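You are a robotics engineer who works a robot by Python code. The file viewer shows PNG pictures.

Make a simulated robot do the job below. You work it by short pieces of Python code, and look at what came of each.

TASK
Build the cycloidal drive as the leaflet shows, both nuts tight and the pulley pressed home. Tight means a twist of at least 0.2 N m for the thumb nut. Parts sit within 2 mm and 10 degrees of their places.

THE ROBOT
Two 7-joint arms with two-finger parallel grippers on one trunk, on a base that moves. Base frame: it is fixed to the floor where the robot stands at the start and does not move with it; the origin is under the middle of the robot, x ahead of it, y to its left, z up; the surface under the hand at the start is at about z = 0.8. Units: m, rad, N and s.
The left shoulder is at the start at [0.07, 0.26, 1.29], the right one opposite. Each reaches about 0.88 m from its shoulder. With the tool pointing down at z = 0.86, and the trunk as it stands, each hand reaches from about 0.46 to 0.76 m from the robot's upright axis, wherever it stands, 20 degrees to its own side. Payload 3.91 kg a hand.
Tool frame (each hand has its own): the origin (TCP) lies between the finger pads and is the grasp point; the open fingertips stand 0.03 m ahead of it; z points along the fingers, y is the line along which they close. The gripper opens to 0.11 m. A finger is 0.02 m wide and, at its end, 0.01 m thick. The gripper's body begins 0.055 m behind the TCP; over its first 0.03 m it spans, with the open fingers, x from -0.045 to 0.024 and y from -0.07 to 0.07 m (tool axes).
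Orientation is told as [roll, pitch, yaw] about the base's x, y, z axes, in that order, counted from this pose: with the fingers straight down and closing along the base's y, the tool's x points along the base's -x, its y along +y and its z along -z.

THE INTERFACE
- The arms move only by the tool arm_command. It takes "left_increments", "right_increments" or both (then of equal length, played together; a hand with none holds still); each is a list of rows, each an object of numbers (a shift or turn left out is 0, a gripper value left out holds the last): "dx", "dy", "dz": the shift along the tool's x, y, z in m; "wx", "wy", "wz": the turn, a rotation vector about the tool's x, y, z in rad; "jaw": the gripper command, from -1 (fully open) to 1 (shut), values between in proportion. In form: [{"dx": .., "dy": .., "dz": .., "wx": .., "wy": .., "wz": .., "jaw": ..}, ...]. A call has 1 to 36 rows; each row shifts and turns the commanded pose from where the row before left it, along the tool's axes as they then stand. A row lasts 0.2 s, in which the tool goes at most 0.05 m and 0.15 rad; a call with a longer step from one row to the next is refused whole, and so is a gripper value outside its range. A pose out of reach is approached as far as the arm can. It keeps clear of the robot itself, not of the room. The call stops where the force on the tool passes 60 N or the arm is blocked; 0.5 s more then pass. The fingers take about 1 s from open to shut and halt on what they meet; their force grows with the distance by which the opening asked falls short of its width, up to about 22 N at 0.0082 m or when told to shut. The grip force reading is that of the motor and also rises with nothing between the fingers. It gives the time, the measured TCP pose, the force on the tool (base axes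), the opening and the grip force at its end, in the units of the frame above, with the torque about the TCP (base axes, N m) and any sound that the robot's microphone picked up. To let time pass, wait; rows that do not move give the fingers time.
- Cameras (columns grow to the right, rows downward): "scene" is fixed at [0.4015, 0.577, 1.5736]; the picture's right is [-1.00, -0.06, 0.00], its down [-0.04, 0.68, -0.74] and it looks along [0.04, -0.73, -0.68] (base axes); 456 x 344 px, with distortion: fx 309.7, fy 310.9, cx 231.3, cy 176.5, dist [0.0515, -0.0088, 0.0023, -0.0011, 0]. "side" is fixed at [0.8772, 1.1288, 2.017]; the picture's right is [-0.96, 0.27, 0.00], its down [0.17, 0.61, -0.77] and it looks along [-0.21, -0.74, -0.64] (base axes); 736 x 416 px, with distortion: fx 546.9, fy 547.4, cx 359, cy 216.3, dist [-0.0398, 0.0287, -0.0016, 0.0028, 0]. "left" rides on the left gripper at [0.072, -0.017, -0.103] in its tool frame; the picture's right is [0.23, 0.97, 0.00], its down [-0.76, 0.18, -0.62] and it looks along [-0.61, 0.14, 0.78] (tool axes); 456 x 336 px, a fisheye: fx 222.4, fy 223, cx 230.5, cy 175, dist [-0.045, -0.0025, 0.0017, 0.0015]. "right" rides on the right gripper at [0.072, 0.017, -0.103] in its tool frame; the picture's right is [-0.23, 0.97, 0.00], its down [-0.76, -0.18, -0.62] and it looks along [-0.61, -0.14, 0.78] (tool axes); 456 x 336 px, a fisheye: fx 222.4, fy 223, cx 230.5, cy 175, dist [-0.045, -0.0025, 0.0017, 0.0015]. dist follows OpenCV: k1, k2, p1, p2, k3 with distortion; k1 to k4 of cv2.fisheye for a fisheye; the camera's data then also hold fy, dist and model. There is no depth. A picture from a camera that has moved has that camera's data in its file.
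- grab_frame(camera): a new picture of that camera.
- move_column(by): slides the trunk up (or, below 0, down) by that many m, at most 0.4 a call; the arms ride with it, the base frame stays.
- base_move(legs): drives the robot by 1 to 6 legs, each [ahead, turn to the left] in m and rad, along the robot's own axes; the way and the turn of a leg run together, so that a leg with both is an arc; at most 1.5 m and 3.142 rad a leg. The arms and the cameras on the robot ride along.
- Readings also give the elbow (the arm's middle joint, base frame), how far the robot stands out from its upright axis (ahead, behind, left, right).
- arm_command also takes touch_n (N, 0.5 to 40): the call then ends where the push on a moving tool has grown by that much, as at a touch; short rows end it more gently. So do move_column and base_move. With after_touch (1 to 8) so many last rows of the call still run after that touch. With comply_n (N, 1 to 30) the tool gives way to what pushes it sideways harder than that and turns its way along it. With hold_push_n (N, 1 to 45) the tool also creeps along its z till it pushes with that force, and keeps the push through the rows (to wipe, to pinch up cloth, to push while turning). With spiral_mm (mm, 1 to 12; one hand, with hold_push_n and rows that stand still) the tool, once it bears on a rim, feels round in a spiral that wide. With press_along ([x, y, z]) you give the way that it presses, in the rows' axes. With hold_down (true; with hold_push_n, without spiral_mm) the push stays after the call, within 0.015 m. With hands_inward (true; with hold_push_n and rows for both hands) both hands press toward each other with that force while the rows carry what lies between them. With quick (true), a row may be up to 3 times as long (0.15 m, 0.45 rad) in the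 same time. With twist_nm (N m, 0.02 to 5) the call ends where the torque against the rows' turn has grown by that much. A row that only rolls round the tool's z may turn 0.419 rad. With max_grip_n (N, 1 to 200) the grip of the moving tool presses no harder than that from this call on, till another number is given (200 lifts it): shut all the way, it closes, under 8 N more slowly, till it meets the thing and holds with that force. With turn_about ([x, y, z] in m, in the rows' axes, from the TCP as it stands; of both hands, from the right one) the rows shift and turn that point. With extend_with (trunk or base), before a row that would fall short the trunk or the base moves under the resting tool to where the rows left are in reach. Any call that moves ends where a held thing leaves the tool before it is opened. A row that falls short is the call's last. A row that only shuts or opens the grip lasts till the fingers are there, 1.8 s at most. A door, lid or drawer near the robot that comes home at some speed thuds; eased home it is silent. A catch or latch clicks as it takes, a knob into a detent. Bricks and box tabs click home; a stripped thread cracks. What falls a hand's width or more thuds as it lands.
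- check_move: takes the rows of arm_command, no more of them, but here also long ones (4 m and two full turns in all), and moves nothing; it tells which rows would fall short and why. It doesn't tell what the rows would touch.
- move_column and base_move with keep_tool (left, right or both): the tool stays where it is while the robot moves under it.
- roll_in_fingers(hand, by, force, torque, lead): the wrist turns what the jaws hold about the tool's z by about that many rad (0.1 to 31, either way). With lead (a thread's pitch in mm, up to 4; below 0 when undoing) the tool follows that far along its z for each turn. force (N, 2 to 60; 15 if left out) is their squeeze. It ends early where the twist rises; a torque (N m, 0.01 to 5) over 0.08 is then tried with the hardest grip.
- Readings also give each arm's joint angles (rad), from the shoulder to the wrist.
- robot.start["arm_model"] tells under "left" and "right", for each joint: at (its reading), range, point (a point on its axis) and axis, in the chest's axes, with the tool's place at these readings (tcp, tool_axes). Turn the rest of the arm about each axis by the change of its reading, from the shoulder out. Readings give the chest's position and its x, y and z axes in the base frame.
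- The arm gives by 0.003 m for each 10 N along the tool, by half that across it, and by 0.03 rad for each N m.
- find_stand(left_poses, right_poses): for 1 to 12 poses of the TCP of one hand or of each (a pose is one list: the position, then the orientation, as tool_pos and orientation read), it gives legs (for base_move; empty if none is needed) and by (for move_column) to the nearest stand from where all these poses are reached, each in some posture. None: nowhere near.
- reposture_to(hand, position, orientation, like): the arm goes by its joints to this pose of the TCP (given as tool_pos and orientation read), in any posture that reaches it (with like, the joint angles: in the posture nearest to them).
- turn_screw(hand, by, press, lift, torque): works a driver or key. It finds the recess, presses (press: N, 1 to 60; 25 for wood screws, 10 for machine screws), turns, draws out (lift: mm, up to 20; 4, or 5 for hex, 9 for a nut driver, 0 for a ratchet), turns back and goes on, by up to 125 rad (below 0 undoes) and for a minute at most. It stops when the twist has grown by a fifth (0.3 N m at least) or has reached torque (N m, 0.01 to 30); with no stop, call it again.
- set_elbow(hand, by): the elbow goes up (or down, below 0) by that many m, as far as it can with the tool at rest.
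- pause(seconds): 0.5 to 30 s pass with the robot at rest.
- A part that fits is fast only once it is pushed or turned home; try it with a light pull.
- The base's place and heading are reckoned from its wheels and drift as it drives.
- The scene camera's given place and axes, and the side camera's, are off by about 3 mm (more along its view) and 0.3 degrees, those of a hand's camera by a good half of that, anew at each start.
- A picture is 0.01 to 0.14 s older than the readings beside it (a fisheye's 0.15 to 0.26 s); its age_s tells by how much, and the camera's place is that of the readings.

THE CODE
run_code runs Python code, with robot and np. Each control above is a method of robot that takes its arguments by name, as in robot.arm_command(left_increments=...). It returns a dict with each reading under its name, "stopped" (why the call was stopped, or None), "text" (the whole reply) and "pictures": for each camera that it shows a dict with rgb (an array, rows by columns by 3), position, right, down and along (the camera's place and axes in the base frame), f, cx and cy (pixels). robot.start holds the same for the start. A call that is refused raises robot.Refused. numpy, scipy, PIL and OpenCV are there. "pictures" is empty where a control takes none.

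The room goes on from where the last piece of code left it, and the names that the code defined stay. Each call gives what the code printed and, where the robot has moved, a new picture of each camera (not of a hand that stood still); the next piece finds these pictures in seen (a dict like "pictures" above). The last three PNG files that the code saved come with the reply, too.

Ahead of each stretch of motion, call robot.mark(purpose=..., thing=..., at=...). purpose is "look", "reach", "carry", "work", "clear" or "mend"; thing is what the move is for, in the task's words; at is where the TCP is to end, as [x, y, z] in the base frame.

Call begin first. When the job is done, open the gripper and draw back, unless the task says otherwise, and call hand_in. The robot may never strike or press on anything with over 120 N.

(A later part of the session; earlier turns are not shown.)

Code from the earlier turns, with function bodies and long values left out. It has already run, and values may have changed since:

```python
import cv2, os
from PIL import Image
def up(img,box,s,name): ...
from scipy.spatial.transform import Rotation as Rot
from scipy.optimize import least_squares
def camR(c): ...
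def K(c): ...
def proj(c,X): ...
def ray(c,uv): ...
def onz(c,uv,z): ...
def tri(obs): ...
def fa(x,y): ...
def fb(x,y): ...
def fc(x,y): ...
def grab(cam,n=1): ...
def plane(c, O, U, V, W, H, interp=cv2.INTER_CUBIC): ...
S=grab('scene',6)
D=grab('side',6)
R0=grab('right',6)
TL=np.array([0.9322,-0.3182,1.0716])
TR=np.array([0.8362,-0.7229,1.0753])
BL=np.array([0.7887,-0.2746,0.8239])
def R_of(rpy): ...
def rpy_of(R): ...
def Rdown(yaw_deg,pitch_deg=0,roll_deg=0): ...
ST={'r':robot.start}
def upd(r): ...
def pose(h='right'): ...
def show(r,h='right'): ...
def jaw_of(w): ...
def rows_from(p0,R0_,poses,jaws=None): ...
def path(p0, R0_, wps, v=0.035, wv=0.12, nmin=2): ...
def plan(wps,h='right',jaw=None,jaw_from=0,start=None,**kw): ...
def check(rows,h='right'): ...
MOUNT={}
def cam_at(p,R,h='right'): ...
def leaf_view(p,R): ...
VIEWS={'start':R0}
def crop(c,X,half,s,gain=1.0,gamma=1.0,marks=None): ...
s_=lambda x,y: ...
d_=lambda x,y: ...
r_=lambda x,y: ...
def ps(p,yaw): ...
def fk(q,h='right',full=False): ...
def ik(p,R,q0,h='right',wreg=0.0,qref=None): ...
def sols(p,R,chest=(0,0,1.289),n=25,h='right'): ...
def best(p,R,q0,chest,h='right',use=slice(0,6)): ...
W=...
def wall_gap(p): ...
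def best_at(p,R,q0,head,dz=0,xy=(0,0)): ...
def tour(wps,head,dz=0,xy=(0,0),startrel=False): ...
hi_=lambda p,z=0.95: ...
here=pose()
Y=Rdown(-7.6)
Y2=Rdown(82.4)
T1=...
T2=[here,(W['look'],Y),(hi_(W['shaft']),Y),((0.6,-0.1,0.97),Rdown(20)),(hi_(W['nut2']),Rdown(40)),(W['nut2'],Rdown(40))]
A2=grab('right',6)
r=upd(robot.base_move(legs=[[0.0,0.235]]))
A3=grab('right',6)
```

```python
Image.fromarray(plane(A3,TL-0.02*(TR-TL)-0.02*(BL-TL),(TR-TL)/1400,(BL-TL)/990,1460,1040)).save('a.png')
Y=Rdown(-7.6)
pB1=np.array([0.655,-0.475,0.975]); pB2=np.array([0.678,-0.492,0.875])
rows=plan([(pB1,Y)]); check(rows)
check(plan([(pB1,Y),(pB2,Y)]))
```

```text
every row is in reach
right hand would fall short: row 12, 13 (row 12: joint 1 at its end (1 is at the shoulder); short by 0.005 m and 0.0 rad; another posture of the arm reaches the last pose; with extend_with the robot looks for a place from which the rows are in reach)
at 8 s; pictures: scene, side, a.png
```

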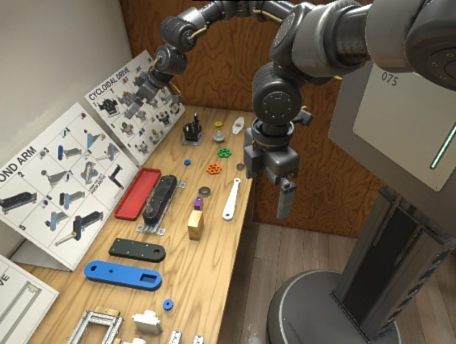

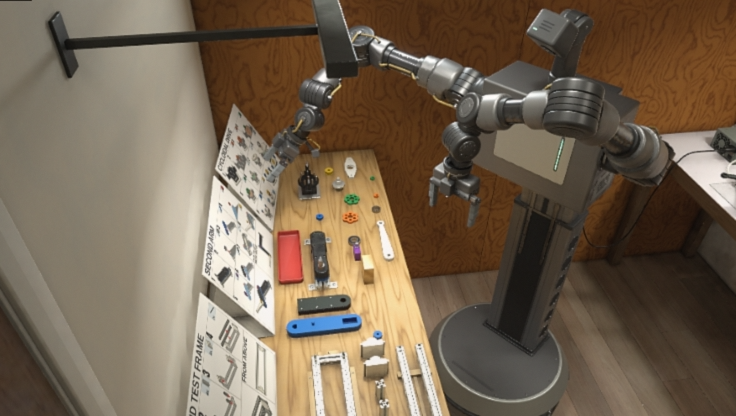

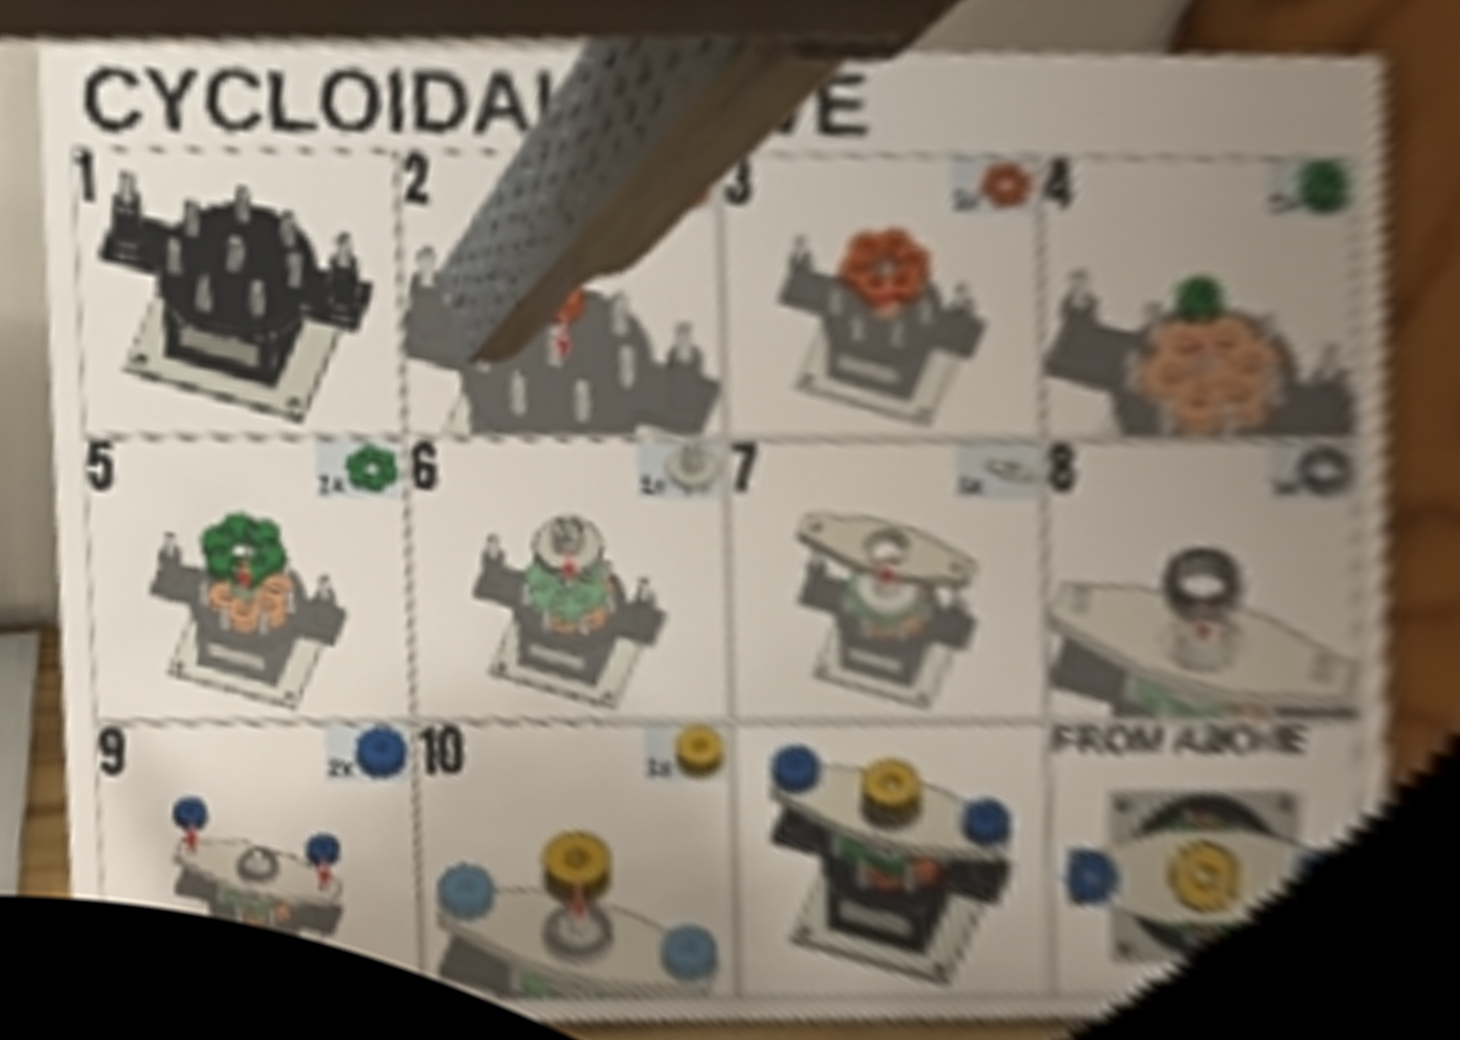

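```python
def chestT():
    r=ST['r']; return np.array(r['chest position']),np.array(r['chest axes']).T
def fkw(q,h='right'):
    o,Rc=chestT(); a,Q,pts,ax=fk(q,h,True); return Rc@a+o,Rc@Q,pts@Rc.T+o
def bestw(p,R,q0):
    o,Rc=chestT(); return best(Rc.T@(np.array(p)-o),Rc.T@R,q0,(0,0,0))
nL=np.cross(TR-TL,BL-TL); nL/=np.linalg.norm(nL); nL*=np.sign(-nL[0])
q0=np.array(ST['r']['right_joint angles'])
print(fkw(q0)[0],ST['r']['right_tool_pos'])
o,Rc=chestT()
for qs in ([1.4,1.3,-1.8,1.4,-1.0,0,2.2],[1.0,1.4,-1.3,1.4,-1.0,0,2.2]):
    q1,e=ik(Rc.T@(pB1-o),Rc.T@Y,np.array(qs),wreg=0.01); q1,e=ik(Rc.T@(pB1-o),Rc.T@Y,q1); print(q1,e)
    for s in np.linspace(0,1,6):
        a,Q,pts=fkw(q0+(q1-q0)*s); tip=a+0.03*Q[:,2]
        print(round(s,1),'tcp',np.round(a,3),'leaf gap %.3f'%((tip-TL)@nL),'elbow',np.round(pts[3],2),'wall %.2f'%wall_gap(pts[3]))
```

```text
[ 0.7642 -0.3233  1.0521] [0.7648, -0.3231, 1.0535]
[ 1.5281  1.5193 -1.7261  1.2125 -1.3842  0.0678  1.9317] 2.6853627014609323e-14
0.0 tcp [ 0.764 -0.323  1.052] leaf gap 0.100 elbow [ 0.43 -0.48  1.33] wall 0.25
0.2 tcp [ 0.747 -0.402  1.038] leaf gap 0.092 elbow [ 0.41 -0.49  1.33] wall 0.23
0.4 tcp [ 0.719 -0.452  1.011] leaf gap 0.094 elbow [ 0.4  -0.5   1.31] wall 0.22
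0.6 tcp [ 0.691 -0.473  0.984] leaf gap 0.102 elbow [ 0.4  -0.51  1.29] wall 0.22
0.8 tcp [ 0.669 -0.476  0.969] leaf gap 0.115 elbow [ 0.41 -0.5   1.28] wall 0.22
1.0 tcp [ 0.655 -0.475  0.975] leaf gap 0.133 elbow [ 0.42 -0.49  1.28] wall 0.23
[ 1.1054  1.5162 -1.2574  1.1986 -1.4207  0.0329  1.9129] 1.956338118491814e-12
0.0 tcp [ 0.764 -0.323  1.052] leaf gap 0.100 elbow [ 0.43 -0.48  1.33] wall 0.25
0.2 tcp [ 0.751 -0.397  1.04 ] leaf gap 0.091 elbow [ 0.42 -0.49  1.33] wall 0.23
0.4 tcp [ 0.726 -0.448  1.018] leaf gap 0.092 elbow [ 0.41 -0.5   1.31] wall 0.22
0.6 tcp [ 0.698 -0.474  0.994] leaf gap 0.101 elbow [ 0.4 -0.5  1.3] wall 0.22
0.8 tcp [ 0.673 -0.48   0.977] leaf gap 0.115 elbow [ 0.41 -0.5   1.28] wall 0.22
1.0 tcp [ 0.655 -0.475  0.975] leaf gap 0.133 elbow [ 0.42 -0.49  1.28] wall 0.23
at 8 s; pictures: none, as the robot has not moved
```

```python
robot.mark(purpose='look',thing='motor shaft of the cycloidal drive',at=pB1.tolist())
r=upd(robot.reposture_to(hand='right',position=pB1.tolist(),orientation=rpy_of(Y).tolist(),like=[1.55,1.52,-1.75,1.21,-1.36,0.07,1.93])); print(r['text'])
B1=grab('right',8); VIEWS['B1']=B1
Image.fromarray(crop(B1,(0.623,-0.483,0.87),90,7,gamma=.7)).save('a.png')
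```

```text
time_s: 12.7
left_tool_pos: [0.3597, 0.1406, 1.1537]
left_orientation: [0.0, 0.002, 0.527]
left_ft_force: [-0.5, 0.2, 0.0]
left_torque: [-0.02, 0.03, 0.01]
left_width: 0.1101
left_finger_force: 0.2
left_joint angles: [2.238, -0.164, -1.878, 1.871, -0.963, 0.506, -2.623]
left_elbow: [0.2292, 0.3317, 1.5108]
right_tool_pos: [0.6542, -0.4758, 0.9738]
right_orientation: [0.001, -0.001, -0.133]
right_ft_force: [0.3, -0.1, 0.0]
right_torque: [-0.03, 0.01, 0.04]
right_width: 0.1102
right_finger_force: 0.1
right_joint angles: [1.454, 1.52, -1.648, 1.216, -1.386, 0.061, 1.932]
right_elbow: [0.4255, -0.4898, 1.2826]
trunk travel left (down, up): [-0.8, 0.14]
robot x, y, heading: [0.0001, 0.0, 0.531]
stands out: [0.441, 0.284, 0.325, 0.803]
chest position: [-0.0007, 0.0001, 1.2905]
chest axes: [[0.8637, 0.504, 0.0], [-0.504, 0.8637, 0.0001], [0.0001, -0.0001, 1.0]]
crop origin 120 -12 scale 7
at 13 s; pictures: scene, right, side, a.png
```

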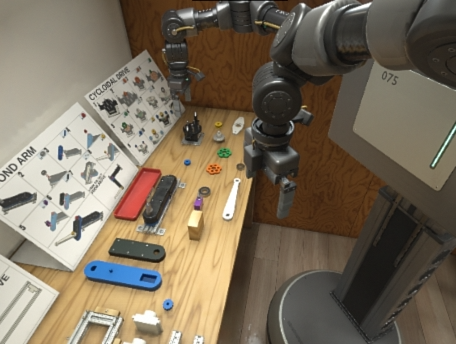

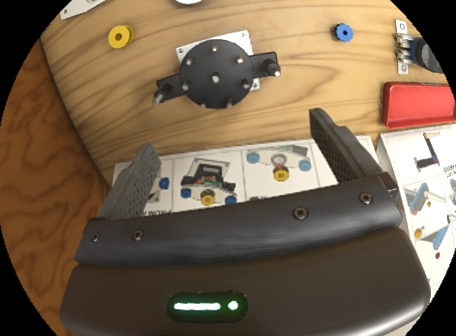

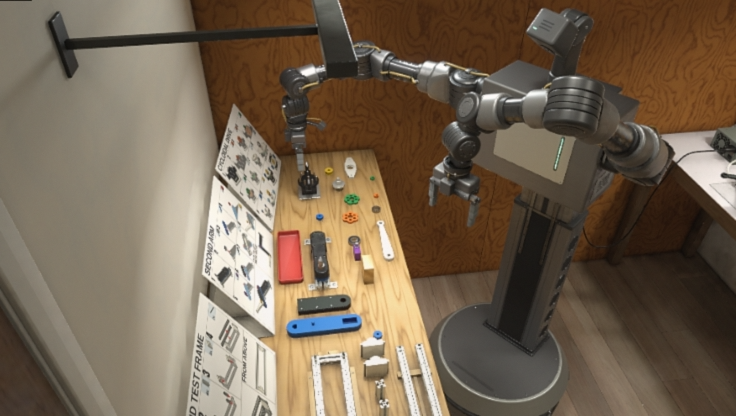

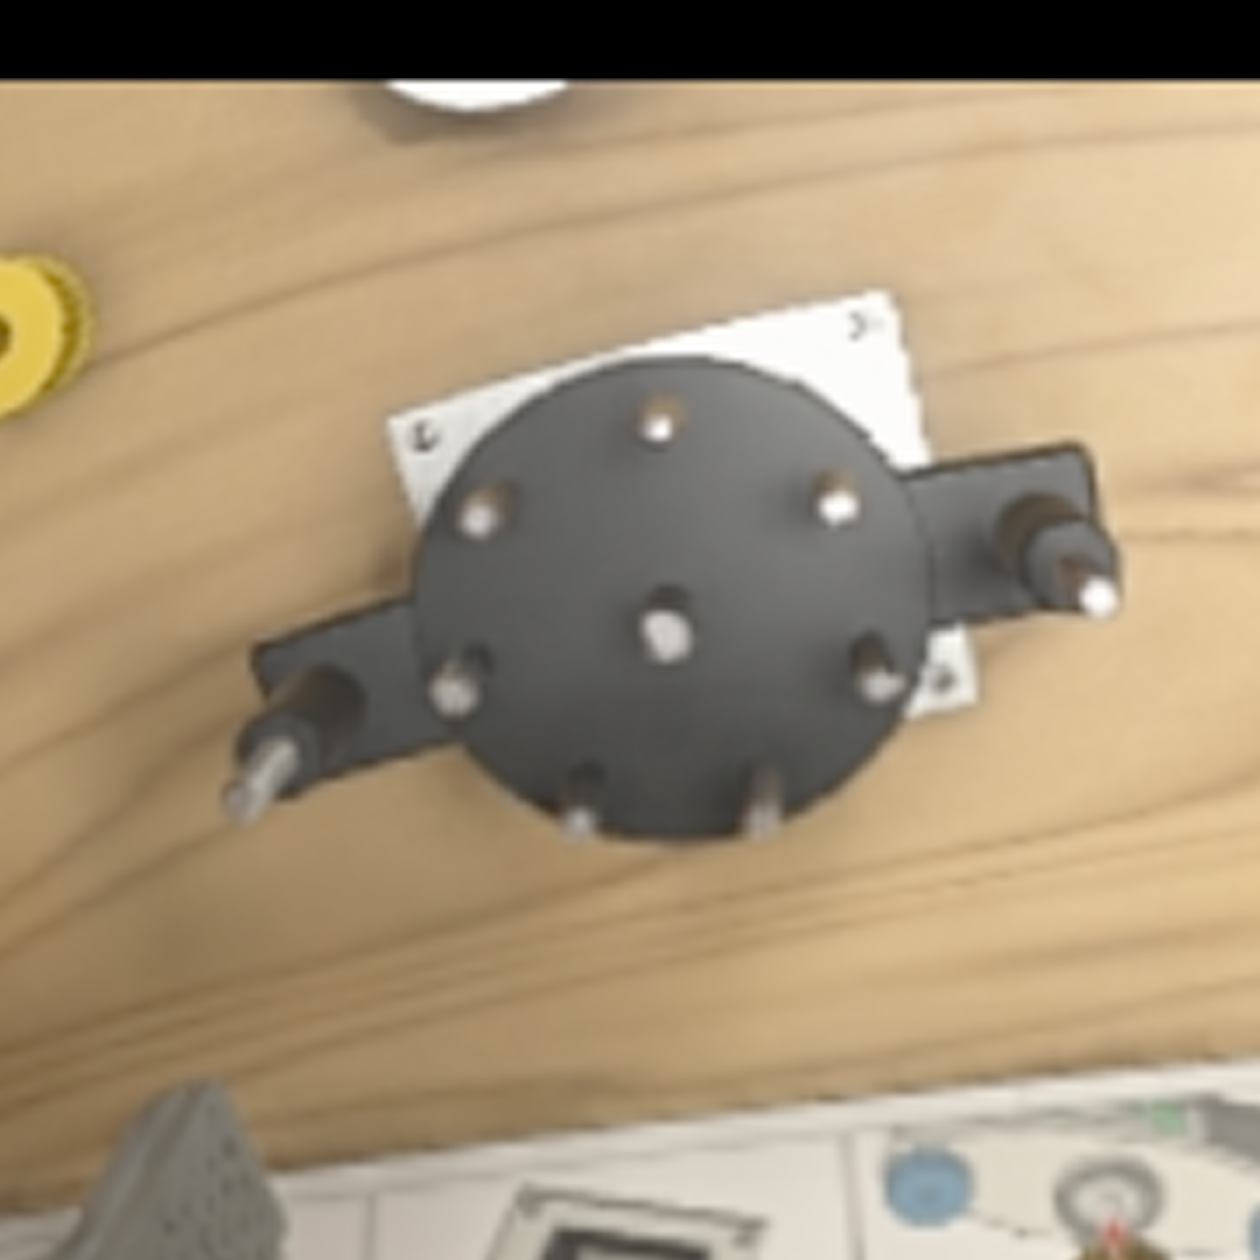

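```python
def move(wps,purpose=None,thing=None,h='right',jaw=None,jaw_from=0,chk=True,v=0.035,wv=0.12,nmin=2,**kw):
    rows=plan(wps,h=h,jaw=jaw,jaw_from=jaw_from,v=v,wv=wv,nmin=nmin)
    if chk:
        t=robot.check_move(**{h+'_increments':rows})['text']
        if 'every row is in reach' not in t: print('NOT MOVED:',t); return None
    if purpose: robot.mark(purpose=purpose,thing=thing,at=[float(a) for a in wps[-1][0]])
    r=upd(robot.arm_command(**{h+'_increments':rows},**kw)); show(r,h)
    p,R=pose(h); print('   err mm',np.round((p-np.array(wps[-1][0]))*1000,2),'deg',np.round(np.degrees(Rot.from_matrix(R@wps[-1][1].T).as_rotvec()),2),'q',r[h+'_joint angles'])
    extra=[l for l in r['text'].split('\n') if l.split(':')[0] not in ('time_s','left_tool_pos','left_orientation','left_ft_force','left_torque','left_width','left_finger_force','left_joint angles','left_elbow','right_tool_pos','right_orientation','right_ft_force','right_torque','right_width','right_finger_force','right_joint angles','right_elbow','trunk travel left (down, up)','robot x, y, heading','stands out','chest position','chest axes')]
    if extra: print('   ',extra)
    return r
pB2=np.array([0.681,-0.495,0.872])
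r=move([((0.676,-0.490,0.935),Y),(pB2,Y)],'look','motor shaft of the cycloidal drive',v=0.03)
B2=grab('right',12); VIEWS['B2']=B2
Image.fromarray(crop(B2,(0.623,-0.478,0.875),20,25,gamma=.7)).save('b.png')
Image.fromarray(plane(B2,(0.623+0.05,-0.478+0.08,0.875),(0,-0.000125,0),(-0.000125,0,0),1280,800)).save('a.png')
```

```text
t 14.3 stopped None pos [ 0.6821 -0.4966  0.8732] ori(deg) [ 0.06 -0.06 -7.62] F [0.0, -0.1, -0.1] T [0.02, 0.03, 0.01] w 0.1102 grip 0.0
   err mm [ 1.1 -1.6  1.2] deg [ 0.05 -0.06 -0.02] q [1.157, 1.318, -1.73, 0.843, -1.068, 0.281, 1.838]
    ["right joints allow a turn about the tool's z of: [1.222, -5.061]"]
crop origin 204 37 scale 25
at 14 s; pictures: scene, right, side, b.png, a.png
```

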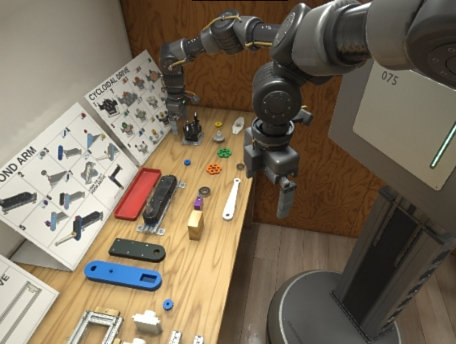

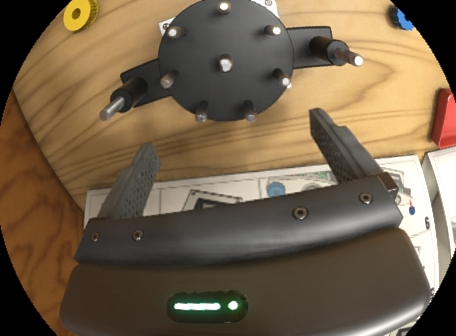

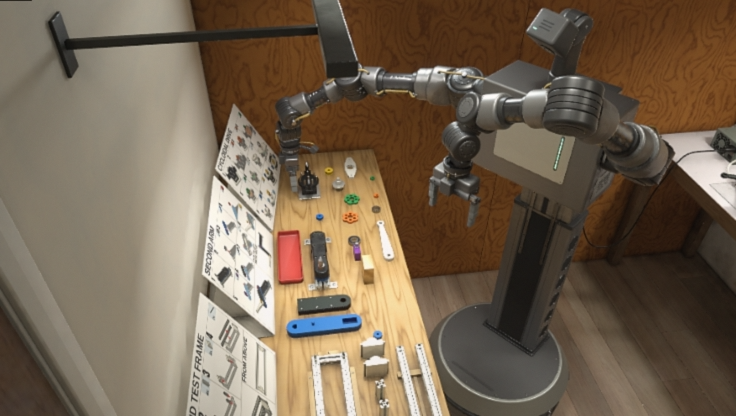

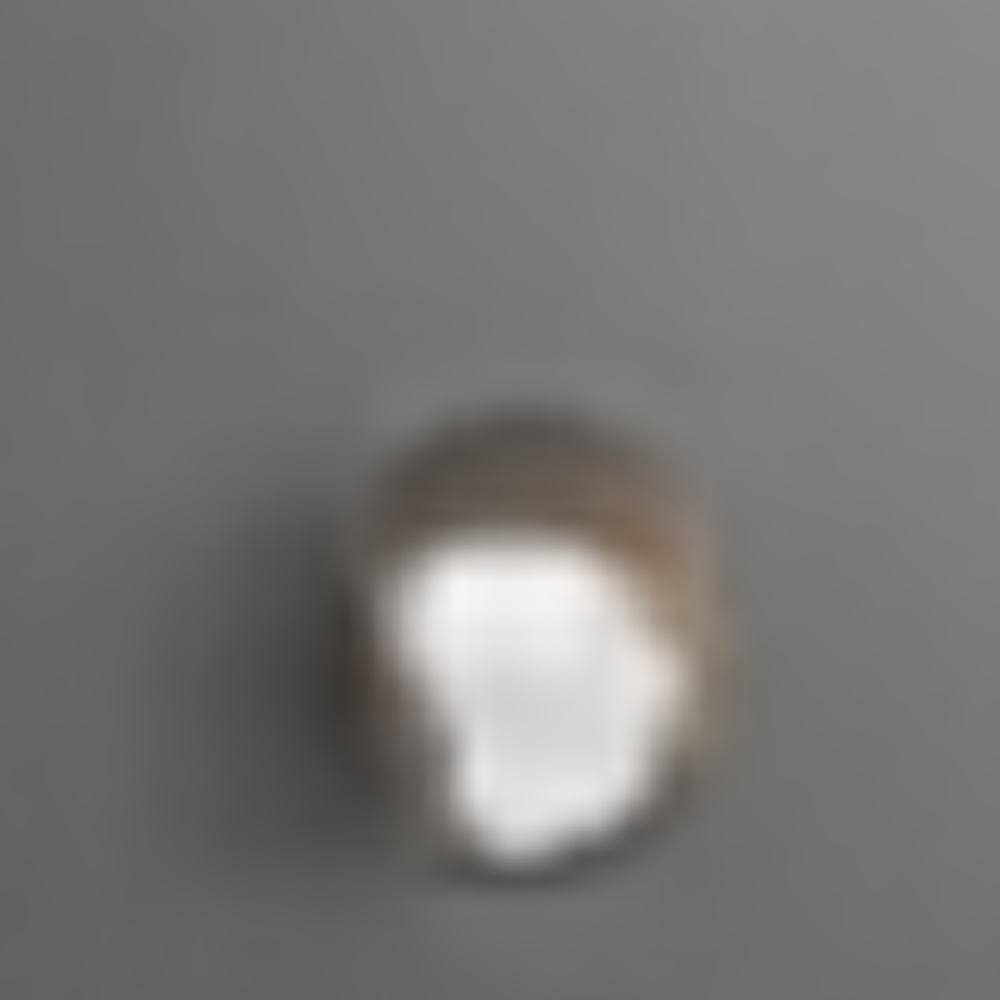

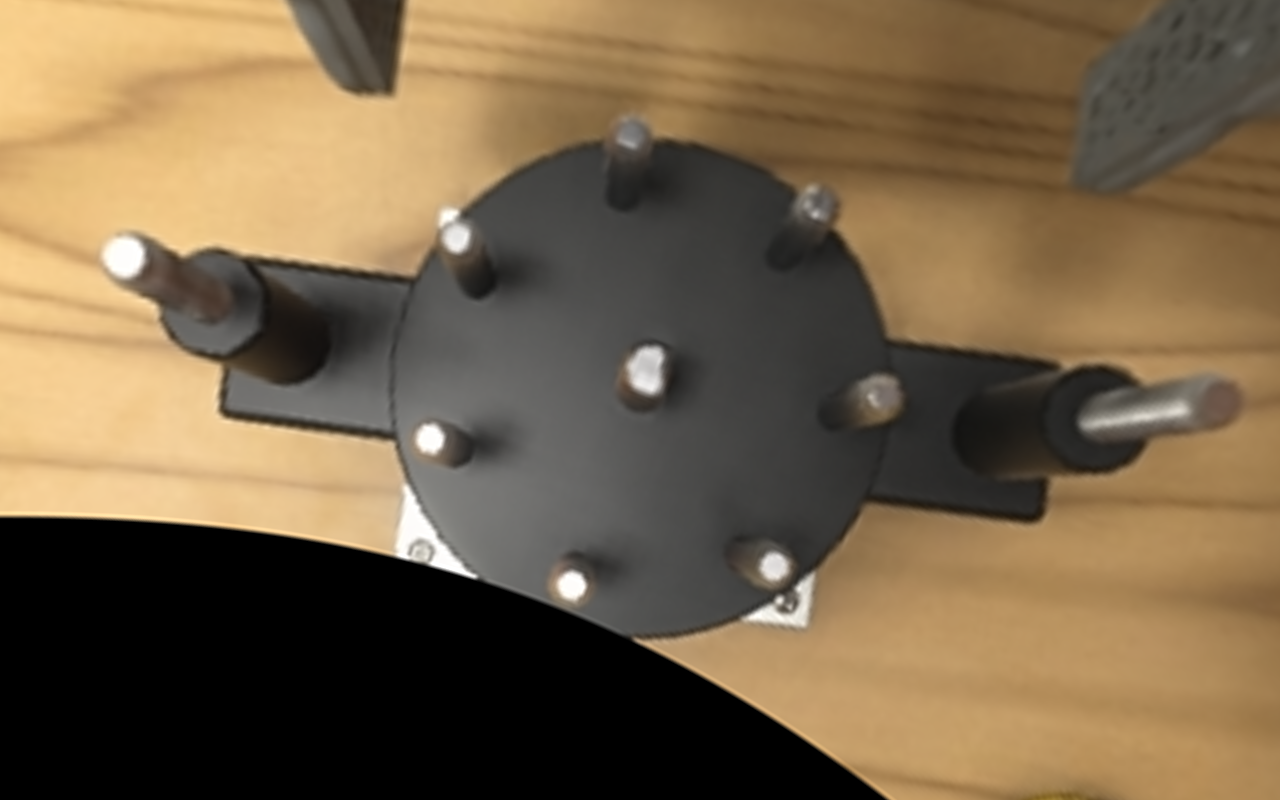

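```python
def top(c,ctr,z,half=0.05,res=0.000125,gamma=1.0):
    n=int(2*half/res)
    im=plane(c,(ctr[0]+half,ctr[1]+half,z),(0,-res,0),(-res,0,0),n,n)
    return (255*(im/255.)**gamma).astype(np.uint8)
def m2w(px,py,ctr,half,res): return np.array([ctr[0]+half-py*res,ctr[1]+half-px*res])
def w2m(X,ctr,half,res):
    X=np.atleast_2d(X); return np.c_[(ctr[1]+half-X[:,1])/res,(ctr[0]+half-X[:,0])/res]
mp=lambda px,py:np.array([0.673-py*0.000125,-0.398-px*0.000125,0.875])
pins2=[(880,395),(817,205),(632,133),(457,236),(430,438),(571,583),(773,566)]
pins1=[(453,690),(578,822),(763,820),(878,683),(838,503),(658,425),(479,517)]
b1=lambda x,y:(120+x/7,-12+y/7)
PT=[]
for a,b in zip(pins2,pins1):
    X,e=tri([(B2,proj(B2,mp(*a))[0]),(B1,b1(*b))]); PT.append(X); print(X,e)
for n,a,b in [('shaft',(649,369),(667,633)),('near stud',(123,257),(1098,597)),('far stud',(1218,402),(240,797)),('near post',(212,303),(1070,562)),('far post',(1095,420),(278,752))]:
    print(n,tri([(B2,proj(B2,mp(*a))[0]),(B1,b1(*b))]))
for c,pp in ((B2,[proj(B2,mp(*a))[0] for a in pins2]),(B1,[b1(*b) for b in pins1])):
    X=onz(c,pp,0.875); ctr=X.mean(0); d=X-ctr
    print(ctr,np.hypot(d[:,0],d[:,1])*1000,np.degrees(np.arctan2(d[:,1],d[:,0]))-np.arange(7)*360/7)
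    print(c['position'])
print(B2['rgb'][52:76,214:237].mean(2).astype(int))
```

```text
[ 0.6248 -0.5141  0.8562] [array([ 0.4 , -2.28]), array([-0.24,  1.26])]
[ 0.6326 -0.4886  0.9162] [array([-1.68,  0.52]), array([ 0.64, -0.18])]
[ 0.6514 -0.4755  0.8848] [array([ 1.38, -1.79]), array([-0.68,  0.9 ])]
[ 0.6419 -0.4549  0.8757] [array([-0.15, -2.82]), array([0.09, 1.44])]
[ 0.6176 -0.4507  0.8671] [array([-1.53, -1.95]), array([0.79, 1.  ])]
[ 0.5982 -0.4695  0.8605] [array([-0.8 , -0.35]), array([0.41, 0.2 ])]
[ 0.6007 -0.4983  0.8586] [array([ 0.23, -0.32]), array([-0.13,  0.19])]
shaft (array([ 0.6297, -0.4814,  0.8513]), [array([-0.94, -1.12]), array([0.5 , 0.62])])
near stud (array([ 0.6335, -0.4254,  0.8964]), [array([-0.47, -2.45]), array([0.27, 1.18])])
far stud (array([ 0.6191, -0.534 ,  0.8949]), [array([-0.65, -2.98]), array([0.28, 1.5 ])])
near post (array([ 0.6335, -0.4251,  0.8761]), [array([-0.69, -2.59]), array([0.4 , 1.35])])
far post (array([ 0.6197, -0.5368,  0.8711]), [array([-0.19, -2.26]), array([0.08, 1.24])])
[ 0.6274 -0.4794  0.875 ] [28.8116 28.7913 29.1169 29.1742 29.1374 29.0275 29.3454] [ -97.4408  -97.3843  -98.0758  -97.8797  -97.5014  -97.4064 -457.386 ]
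[ 0.6111 -0.4705  0.9766]
[ 0.6245 -0.4788  0.875 ] [29.2037 29.3578 29.7605 29.1691 29.4215 29.4937 29.5847] [ -98.3406  -97.2699  -97.4501  -97.9898  -97.2974  -98.0152 -456.892 ]
[ 0.584  -0.4473  1.0777]
[[ 76  77  78  78  78  80  82  84  85  86  87  88  88  89  90  91  89  88  89  91  92  92  93]
 [ 76  76  77  76  77  81  85  86  82  80  77  76  79  82  89  92  91  90  90  91  91  92  92]
 [ 74  73  74  74  75  80  81  76  64  60  54  53  56  62  74  82  87  90  90  91  91  91  92]
 [ 72  70  70  70  72  71  65  55  48  49  52  54  55  57  61  68  79  87  89  91  91  91  91]
 [ 69  68  66  66  68  61  51  46  50  52  55  57  58  61  65  68  74  82  88  90  90  91  90]
 [ 65  62  60  60  62  55  50  50  55  57  58  60  61  64  70  72  77  84  88  87  88  89  89]
 [ 60  57  53  51  56  53  52  56  67  78  83  83  79  73  70  70  77  87  92  86  87  88  88]
 [ 55  52  49  47  54  57  68  97 135 151 156 157 154 141 104  83  77  86  95  86  85  87  87]
 [ 53  49  46  43  50  69 102 154 213 223 221 223 225 213 174 129  99  93  96  84  84  86  86]
 [ 51  48  44  39  41  75 130 188 233 237 233 235 236 227 203 163 122 102  98  84  84  85  85]
 [ 50  46  41  36  35  69 133 196 225 226 222 225 228 221 203 186 142 107  99  89  84  84  84]
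 [ 48  44  40  35  34  59 118 181 217 218 213 218 222 218 206 207 180 137  98  87  82  82  83]
 [ 47  43  38  33  31  49  88 144 197 204 198 202 206 205 204 214 205 160 100  82  80  81  82]
 [ 47  43  38  32  31  44  66 113 173 195 191 193 197 199 202 211 193 147  97  81  79  80  81]
 [ 48  44  39  34  34  44  62  93 140 194 194 194 196 198 200 205 168 123  93  82  79  80  80]
 [ 49  46  42  37  35  42  57  74 115 200 201 199 200 200 201 201 145  95  84  79  78  80  80]
 [ 49  47  44  40  37  39  52  68 115 208 209 208 210 212 209 197 124  73  73  76  78  80  80]
 [ 50  48  45  42  40  42  51  66 108 188 206 212 215 214 199 152  92  64  72  77  78  78  79]
 [ 51  49  47  44  44  46  53  62  84 134 186 200 186 160 136  83  62  67  74  77  77  78  79]
 [ 54  52  51  50  49  50  56  59  62  80 127 136 110  74  64  60  67  73  75  76  76  77  78]
 [ 57  57  56  55  57  57  59  57  53  50  56  58  56  58  65  72  74  74  74  75  76  77  78]
 [ 61  61  60  60  60  61  65  68  71  73  73  74  74  76  77  77  76  75  75  76  77  77  77]
 [ 64  64  63  63  63  64  66  70  73  75  76  77  77  77  76  76  76  75  75  76  77  77  77]
 [ 63  64  64  64  65  66  67  69  71  73  74  75  75  75  75  75  74  75  75  75  76  76  76]]
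at 14 s; pictures: none, as the robot has not moved
```

```python
for i in range(3):
    r=robot.grab_frame(camera='right'); print(r['text']); c=r['pictures']['right']; print(c['position'],c['along'],c['right'],c['age_s'])
print(seen['right']['position'],seen['right']['along'])
print(B2['position'],B2['along'],B1['position'],B1['along'])
print(fkw(ST['r']['right_joint angles'])[0],ST['r']['right_tool_pos'])
print(ST['r']['text'])
```

```text
taken
[ 0.6111 -0.4705  0.9766] [ 0.5834 -0.2197 -0.782 ] [0.3525 0.9358 0.0002] 0.224
taken
[ 0.6111 -0.4705  0.9766] [ 0.5834 -0.2197 -0.782 ] [0.3525 0.9358 0.0002] 0.224
taken
[ 0.6111 -0.4705  0.9766] [ 0.5834 -0.2197 -0.782 ] [0.3525 0.9358 0.0002] 0.224
[ 0.6111 -0.4705  0.9766] [ 0.5834 -0.2197 -0.782 ]
[ 0.6111 -0.4705  0.9766] [ 0.5834 -0.2197 -0.782 ] [ 0.584  -0.4473  1.0777] [ 0.5816 -0.2228 -0.7823]
[ 0.6809 -0.497   0.873 ] [0.6821, -0.4966, 0.8732]
time_s: 14.3
left_tool_pos: [0.3598, 0.1405, 1.1537]
left_orientation: [0.0, 0.002, 0.527]
left_ft_force: [0.6, -0.6, 0.8]
left_torque: [0.0, -0.04, 0.01]
left_width: 0.1101
left_finger_force: 0.1
left_joint angles: [2.236, -0.164, -1.878, 1.871, -0.963, 0.506, -2.623]
left_elbow: [0.2292, 0.3317, 1.5108]
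right_tool_pos: [0.6821, -0.4966, 0.8732]
right_orientation: [0.001, -0.001, -0.133]
right_ft_force: [0.0, -0.1, -0.1]
right_torque: [0.02, 0.03, 0.01]
right_width: 0.1102
right_finger_force: 0.0
right_joint angles: [1.157, 1.318, -1.73, 0.843, -1.068, 0.281, 1.838]
right_elbow: [0.4671, -0.4452, 1.2381]
right joints allow a turn about the tool's z of: [1.222, -5.061]
trunk travel left (down, up): [-0.8, 0.14]
robot x, y, heading: [0.0001, 0.0, 0.531]
stands out: [0.441, 0.284, 0.325, 0.835]
chest position: [-0.0006, 0.0, 1.2906]
chest axes: [[0.8638, 0.5039, 0.0], [-0.5039, 0.8638, 0.0003], [0.0001, -0.0003, 1.0]]
at 14 s; pictures: none, as the robot has not moved
```

```python
from scipy.ndimage import gaussian_filter, map_coordinates
def gray(c): return c['f32'].mean(2)
def subgrid(c,uv0,half,z,ss=6):
    x0,y0=int(round(uv0[0]))-half,int(round(uv0[1]))-half; n=2*half+1
    g=(np.arange(n*ss)+.5)/ss-.5
    U,V=np.meshgrid(x0+g,y0+g)
    X=onz(c,np.c_[U.ravel(),V.ravel()],z)[:,:2].reshape(n*ss,n*ss,2)
    return X,(slice(y0,y0+n),slice(x0,x0+n)),n
def sdD(X,cx,cy,r,d,phi):
    a=X[...,0]-cx;b=X[...,1]-cy
    return np.maximum(np.hypot(a,b)-r,a*np.cos(phi)+b*np.sin(phi)-d)
def down_(m,n,ss,sig): return gaussian_filter(m,sig*ss,mode='nearest').reshape(n,ss,n,ss).mean((1,3))
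def fitD(c,ctr,z,half,r0,d0,phi0,img=None,lohi=None,fixc=False):
    X,sl,n=subgrid(c,proj(c,[ctr[0],ctr[1],z])[0],half,z); X=(X-np.array(ctr[:2]))*1000
    I=(gray(c) if img is None else img)[sl]
    if lohi is not None: I=np.clip((I-lohi[0])/(lohi[1]-lohi[0]),0,1)
    def f(p):
        m=down_(1/(1+np.exp(np.clip(sdD(X,*p[:5])/0.04,-30,30))),n,6,abs(p[5]))
        return np.r_[(m-I).ravel(),(p[:2]*3 if fixc else [])]
    s=least_squares(f,[0,0,r0,d0,phi0,0.4])
    return s.x,np.sqrt(np.mean(s.fun**2))
ZP=0.8715
for c,pp,half,lh in ((B2,[proj(B2,mp(*a))[0] for a in pins2],10,(75,200)),(B1,[b1(*b) for b in pins1],6,(70,165))):
    ctr=onz(c,pp,ZP).mean(0); print('ctr',ctr)
    for ph in (-120,-97,-70):
        x,e=fitD(c,ctr,ZP,half,3,2,np.radians(ph),lohi=lh); print(np.round(x[:4],2),'phi %.1f'%np.degrees(x[4]),x[5],e)
Image.fromarray(np.hstack([top(B2,(0.6279,-0.4797),ZP,0.008,0.000025,.7),top(B1,(0.6253,-0.4794),ZP,0.008,0.000025,.7)])).save('a.png')
```

```text
ctr [ 0.6279 -0.4798  0.8715]
[-0.63  0.2   3.07  1.51] phi -93.5 0.532548666858995 0.05411177566537359
[-0.63  0.2   3.07  1.51] phi -93.5 0.5325475168030389 0.05411177566329291
[-0.63  0.2   3.07  1.51] phi -93.5 0.5325490629936226 0.05411177566645424
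ctr [ 0.6252 -0.4793  0.8715]
[-0.11  0.16  3.38  1.83] phi -88.5 0.362758222852958 0.034169009452908614
[-0.11  0.16  3.38  1.83] phi -88.5 0.36276086698150445 0.034169009452909765
[-0.11  0.16  3.38  1.83] phi -88.5 0.36275744608033217 0.0341690094617457
at 14 s; pictures: a.png
```

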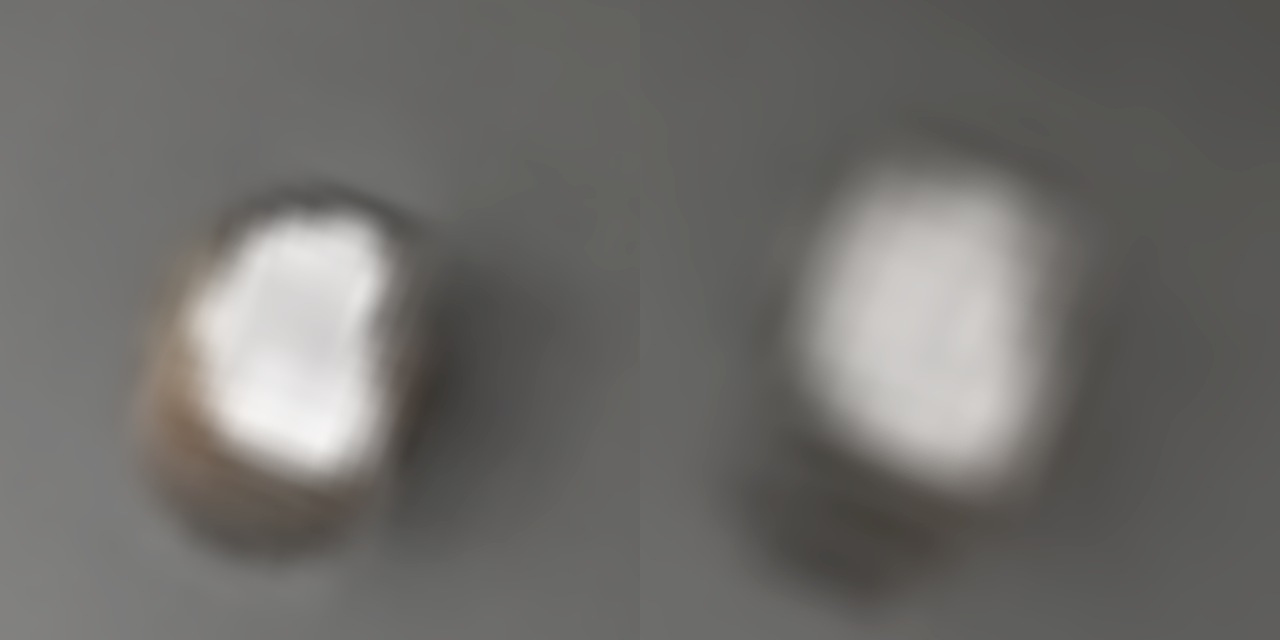

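```python
# camera in the tool frame
def tool_cam(c,t=(0.072,0.017,-0.103)):
    M=MOUNT['right'][1]; d=dict(c); d.update(position=np.array(t),right=M[0],down=M[1],along=M[2]); return d
# refine nominal mount rotation from the stated values
al=np.array([-0.606,-0.1425,0.7826]); rt=np.array([-0.229,0.9734,0.0]); al/=np.linalg.norm(al); rt-=al*(rt@al); rt/=np.linalg.norm(rt)
Ms=[camR(B1)@R_of([0.001,-0.001,-0.133]),camR(B2)@R_of([0.001,-0.001,-0.133]),camR(A3)@R_of([-0.002,-0.735,-0.056]),MOUNT['right'][1]]
for M in Ms: print(M.ravel())
Mm=Rot.from_matrix(np.array(Ms)).mean().as_matrix(); MOUNT['right']=(np.array([0.072,0.017,-0.103]),Mm); print(Mm)
tc=tool_cam(B2)
im=plane(tc,(0.01,-0.09,-0.07),(0,0.000125,0),(0,0,0.000125),1440,900).copy()
for y in np.arange(-0.08,0.081,0.01): cv2.line(im,(int((y+0.09)/0.000125),0),(int((y+0.09)/0.000125),899),(0,255,255),1)
for z in np.arange(-0.06,0.041,0.01): cv2.line(im,(0,int((z+0.07)/0.000125)),(1439,int((z+0.07)/0.000125)),(0,255,255) if abs(z)>1e-6 else (255,0,0),1)
Image.fromarray((255*(im/255.)**.7).astype(np.uint8)).save('a.png')
Image.fromarray(np.hstack([top(R0,(0.394,-0.387),0.812,0.016,0.00005),top(R0,(0.377,-0.493),0.812,0.016,0.00005)])).save('b.png')
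```

```text
[-0.2278  0.9737  0.0036 -0.7627 -0.1762 -0.6222 -0.6052 -0.1445  0.7828]
[-0.2253  0.9743  0.001  -0.7624 -0.1756 -0.6227 -0.6066 -0.1412  0.7825]
[-0.2263  0.974  -0.0002 -0.7613 -0.1771 -0.6237 -0.6076 -0.141   0.7817]
[-0.2266  0.974   0.0016 -0.7625 -0.1763 -0.6225 -0.606  -0.1423  0.7827]
[[-0.2265  0.974   0.0015]
 [-0.7623 -0.1763 -0.6228]
 [-0.6063 -0.1422  0.7824]]
at 14 s; pictures: a.png, b.png
```

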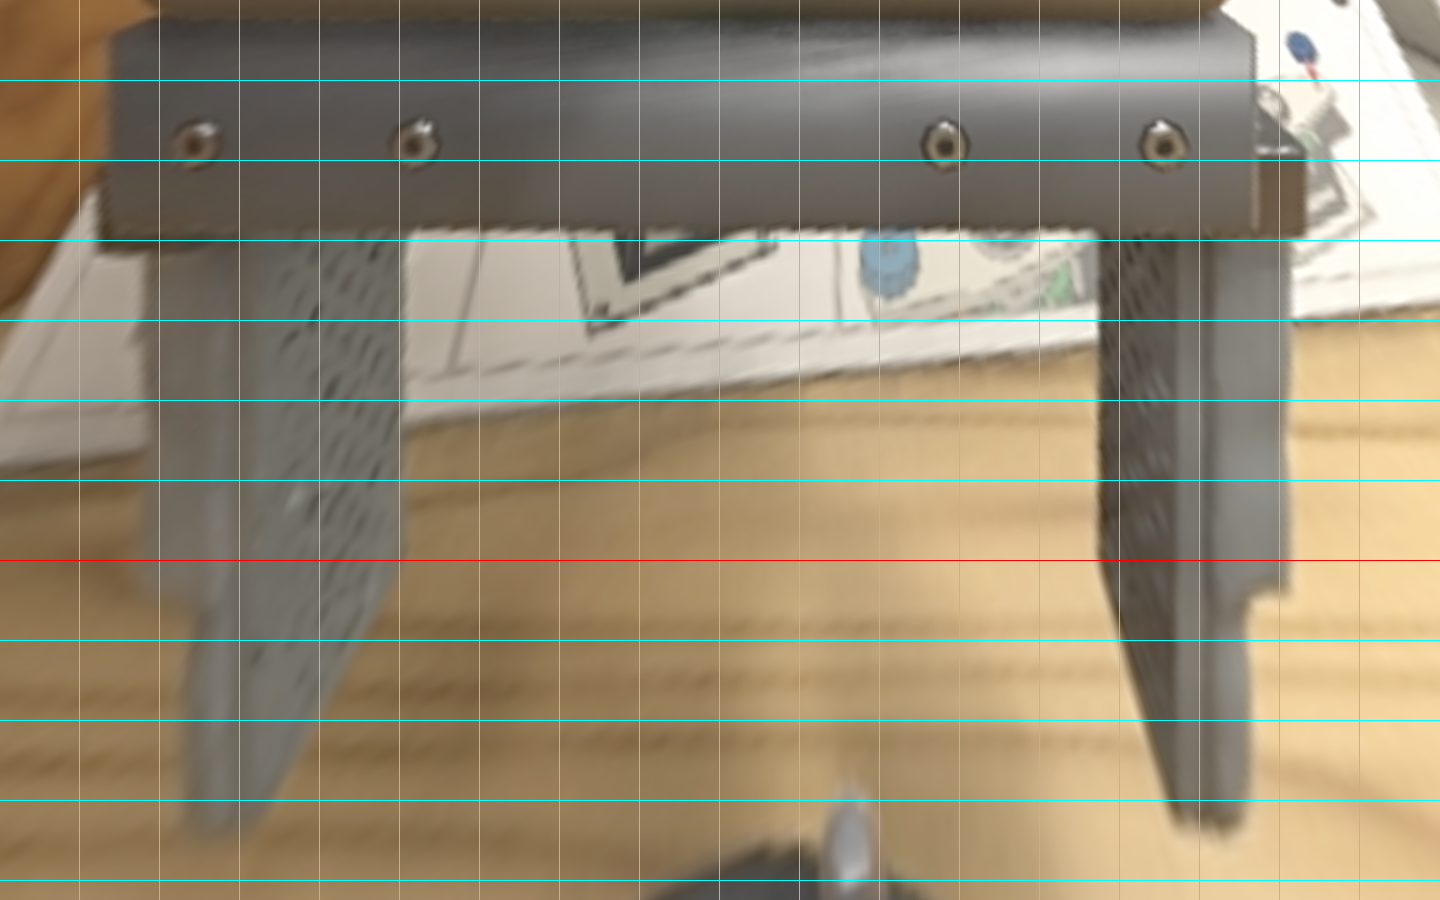

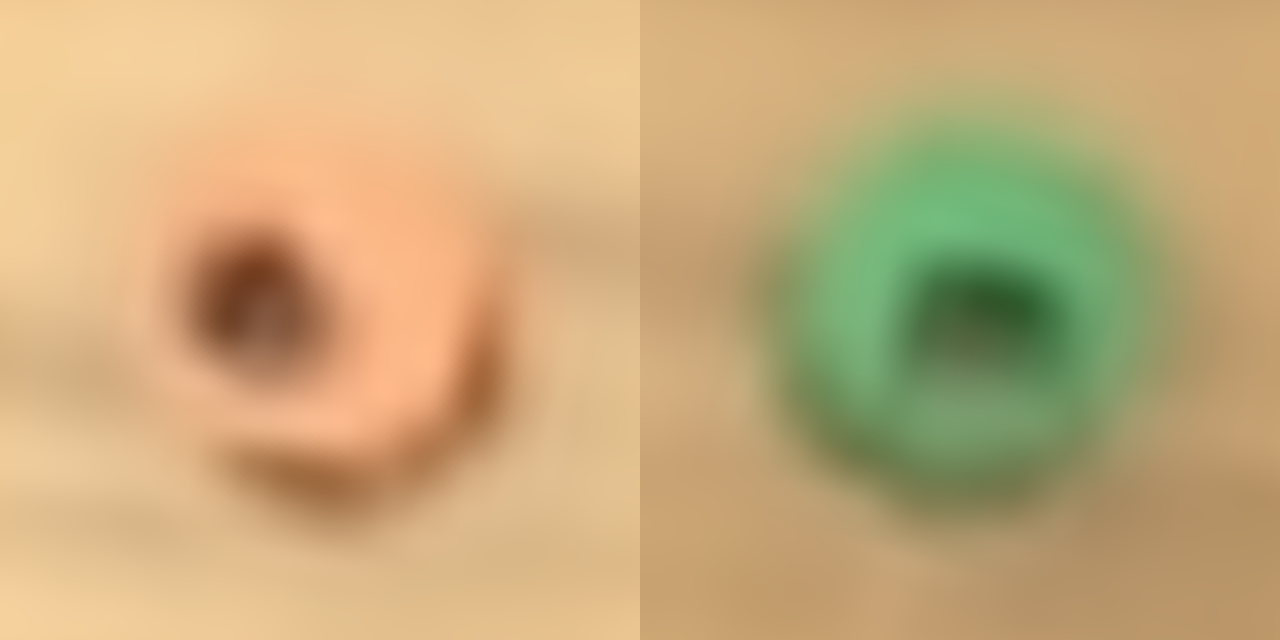

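```python
MOUNT['right']=(np.array([0.0696,0.0163,-0.1006]),Mm)
def snap(n=8,h='right'):
    c=grab(h,n); p,R=pose(h)
    # average the two noisy pose reports, with the calibrated mount
    R2=camR(c).T@MOUNT[h][1]; Ra=Rot.from_matrix(np.array([R,R2])).mean().as_matrix()
    p2=np.array(c['position'])-Ra@np.array([0.072,0.017,-0.103])
    pa=(p+p2)/2; d=cam_at(pa,Ra,h); d.update(rgb=c['rgb'],f32=c['f32'],tcp=pa,R=Ra,tcp_read=p,tcp_cam=p2,w=ST['r'][h+'_width'])
    print('snap tcp',pa,'diff mm',np.round((p2-p)*1000,1)); return d
Y0=Rdown(0)
pc=np.array([0.397,-0.384,0.862])
r=move([((0.677,-0.492,0.955),Y),((0.60,-0.455,0.975),Rdown(-6)),((0.44,-0.395,0.93),Rdown(-1)),(pc,Y0)],'reach','orange cam',jaw=jaw_of(0.04),jaw_from=5)
C1=snap(10); VIEWS['C1']=C1
Image.fromarray(top(C1,(0.397,-0.384),0.811,0.025,0.00005)).save('a.png')
```

```text
t 17.8 stopped None pos [ 0.3954 -0.3829  0.8626] ori(deg) [-0.34  0.06  0.17] F [0.4, 1.2, 1.0] T [-0.04, 0.0, -0.01] w 0.0401 grip 0.1
   err mm [-1.6  1.1  0.6] deg [-0.34  0.06  0.17] q [1.248, 1.789, -2.15, 2.217, -0.761, -0.431, 2.318]
    ["right joints allow a turn about the tool's z of: [0.698, -5.236]"]
snap tcp [ 0.3949 -0.3827  0.8627] diff mm [-1.   0.4  0.1]
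at 18 s; pictures: scene, right, side, a.png
```

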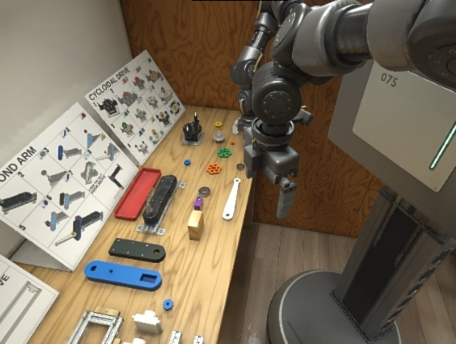

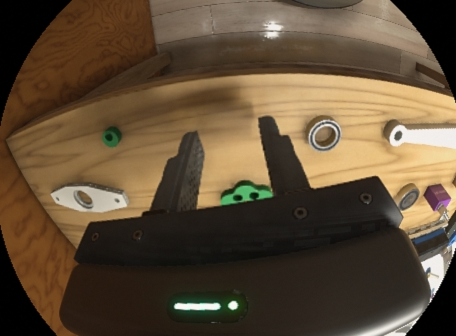

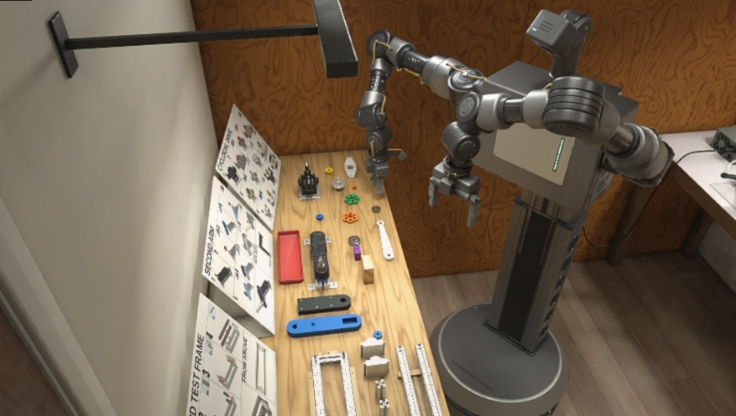

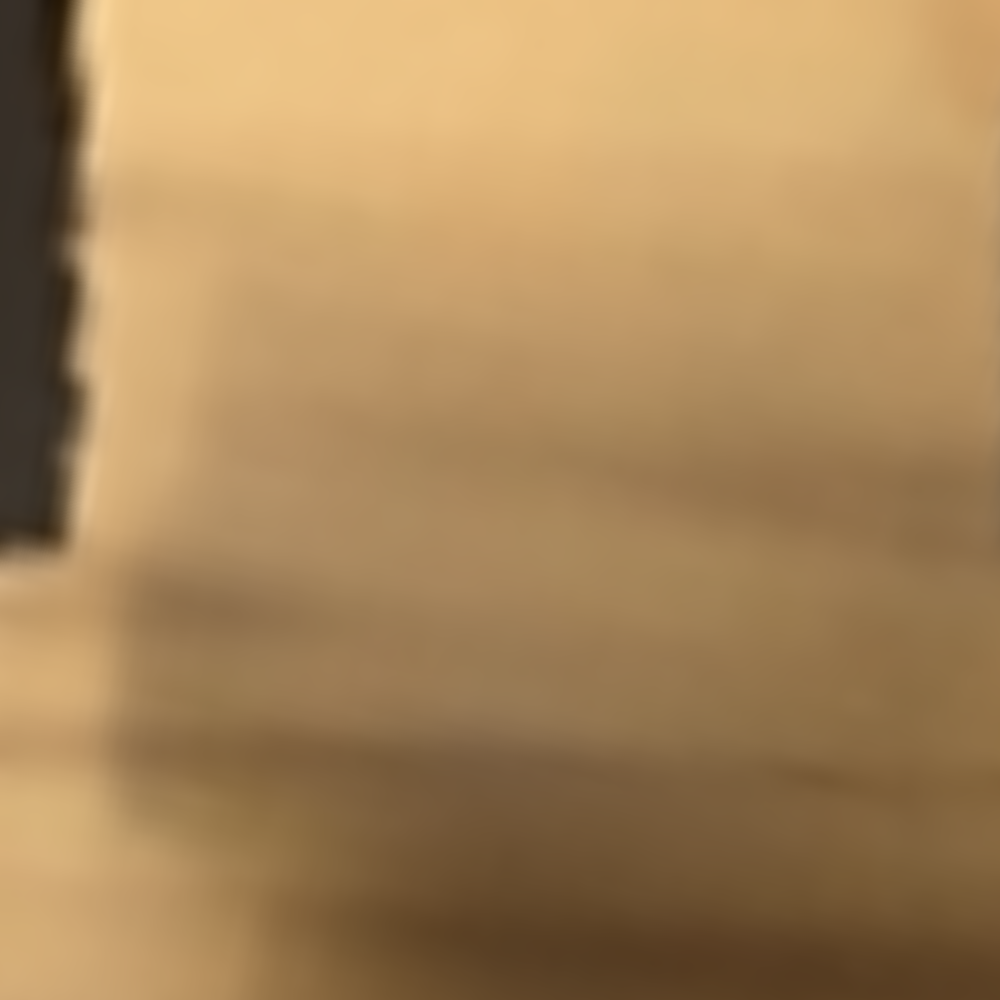

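```python
print(r['text'])
D1=grab('side',6); S1=grab('scene',6)
a=plane(D,(0.70,-0.25,0.812),(0,-0.0005,0),(-0.0005,0,0),900,750); b=plane(D1,(0.70,-0.25,0.812),(0,-0.0005,0),(-0.0005,0,0),900,750)
Image.fromarray(np.hstack([a,b])).save('a.png')
Image.fromarray(plane(C1,(0.55,-0.25,0.811),(0,-0.0003,0),(-0.0003,0,0),1400,750)).save('b.png')
Image.fromarray(np.hstack([crop(S,(235,145),35,10),crop(S1,(235,145),35,10)])).save('c.png')
```

```text
time_s: 17.8
left_tool_pos: [0.3599, 0.1405, 1.1536]
left_orientation: [0.0, 0.002, 0.527]
left_ft_force: [0.0, 0.1, 0.2]
left_torque: [0.05, -0.04, -0.03]
left_width: 0.1101
left_finger_force: 0.0
left_joint angles: [2.243, -0.162, -1.874, 1.871, -0.965, 0.513, -2.625]
left_elbow: [0.227, 0.3317, 1.5121]
right_tool_pos: [0.3954, -0.3829, 0.8626]
right_orientation: [-0.006, 0.001, 0.003]
right_ft_force: [0.4, 1.2, 1.0]
right_torque: [-0.04, 0.0, -0.01]
right_width: 0.0401
right_finger_force: 0.1
right_joint angles: [1.248, 1.789, -2.15, 2.217, -0.761, -0.431, 2.318]
right_elbow: [0.3306, -0.5439, 1.2884]
right joints allow a turn about the tool's z of: [0.698, -5.236]
trunk travel left (down, up): [-0.8, 0.14]
robot x, y, heading: [0.0001, 0.0, 0.531]
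stands out: [0.44, 0.284, 0.325, 0.707]
chest position: [-0.0006, -0.0004, 1.2871]
chest axes: [[0.8638, 0.5039, -0.0001], [-0.5039, 0.8638, 0.0004], [0.0003, -0.0003, 1.0]]
crop origin 200 110 scale 10
crop origin 200 110 scale 10
at 18 s; pictures: a.png, b.png, c.png
```

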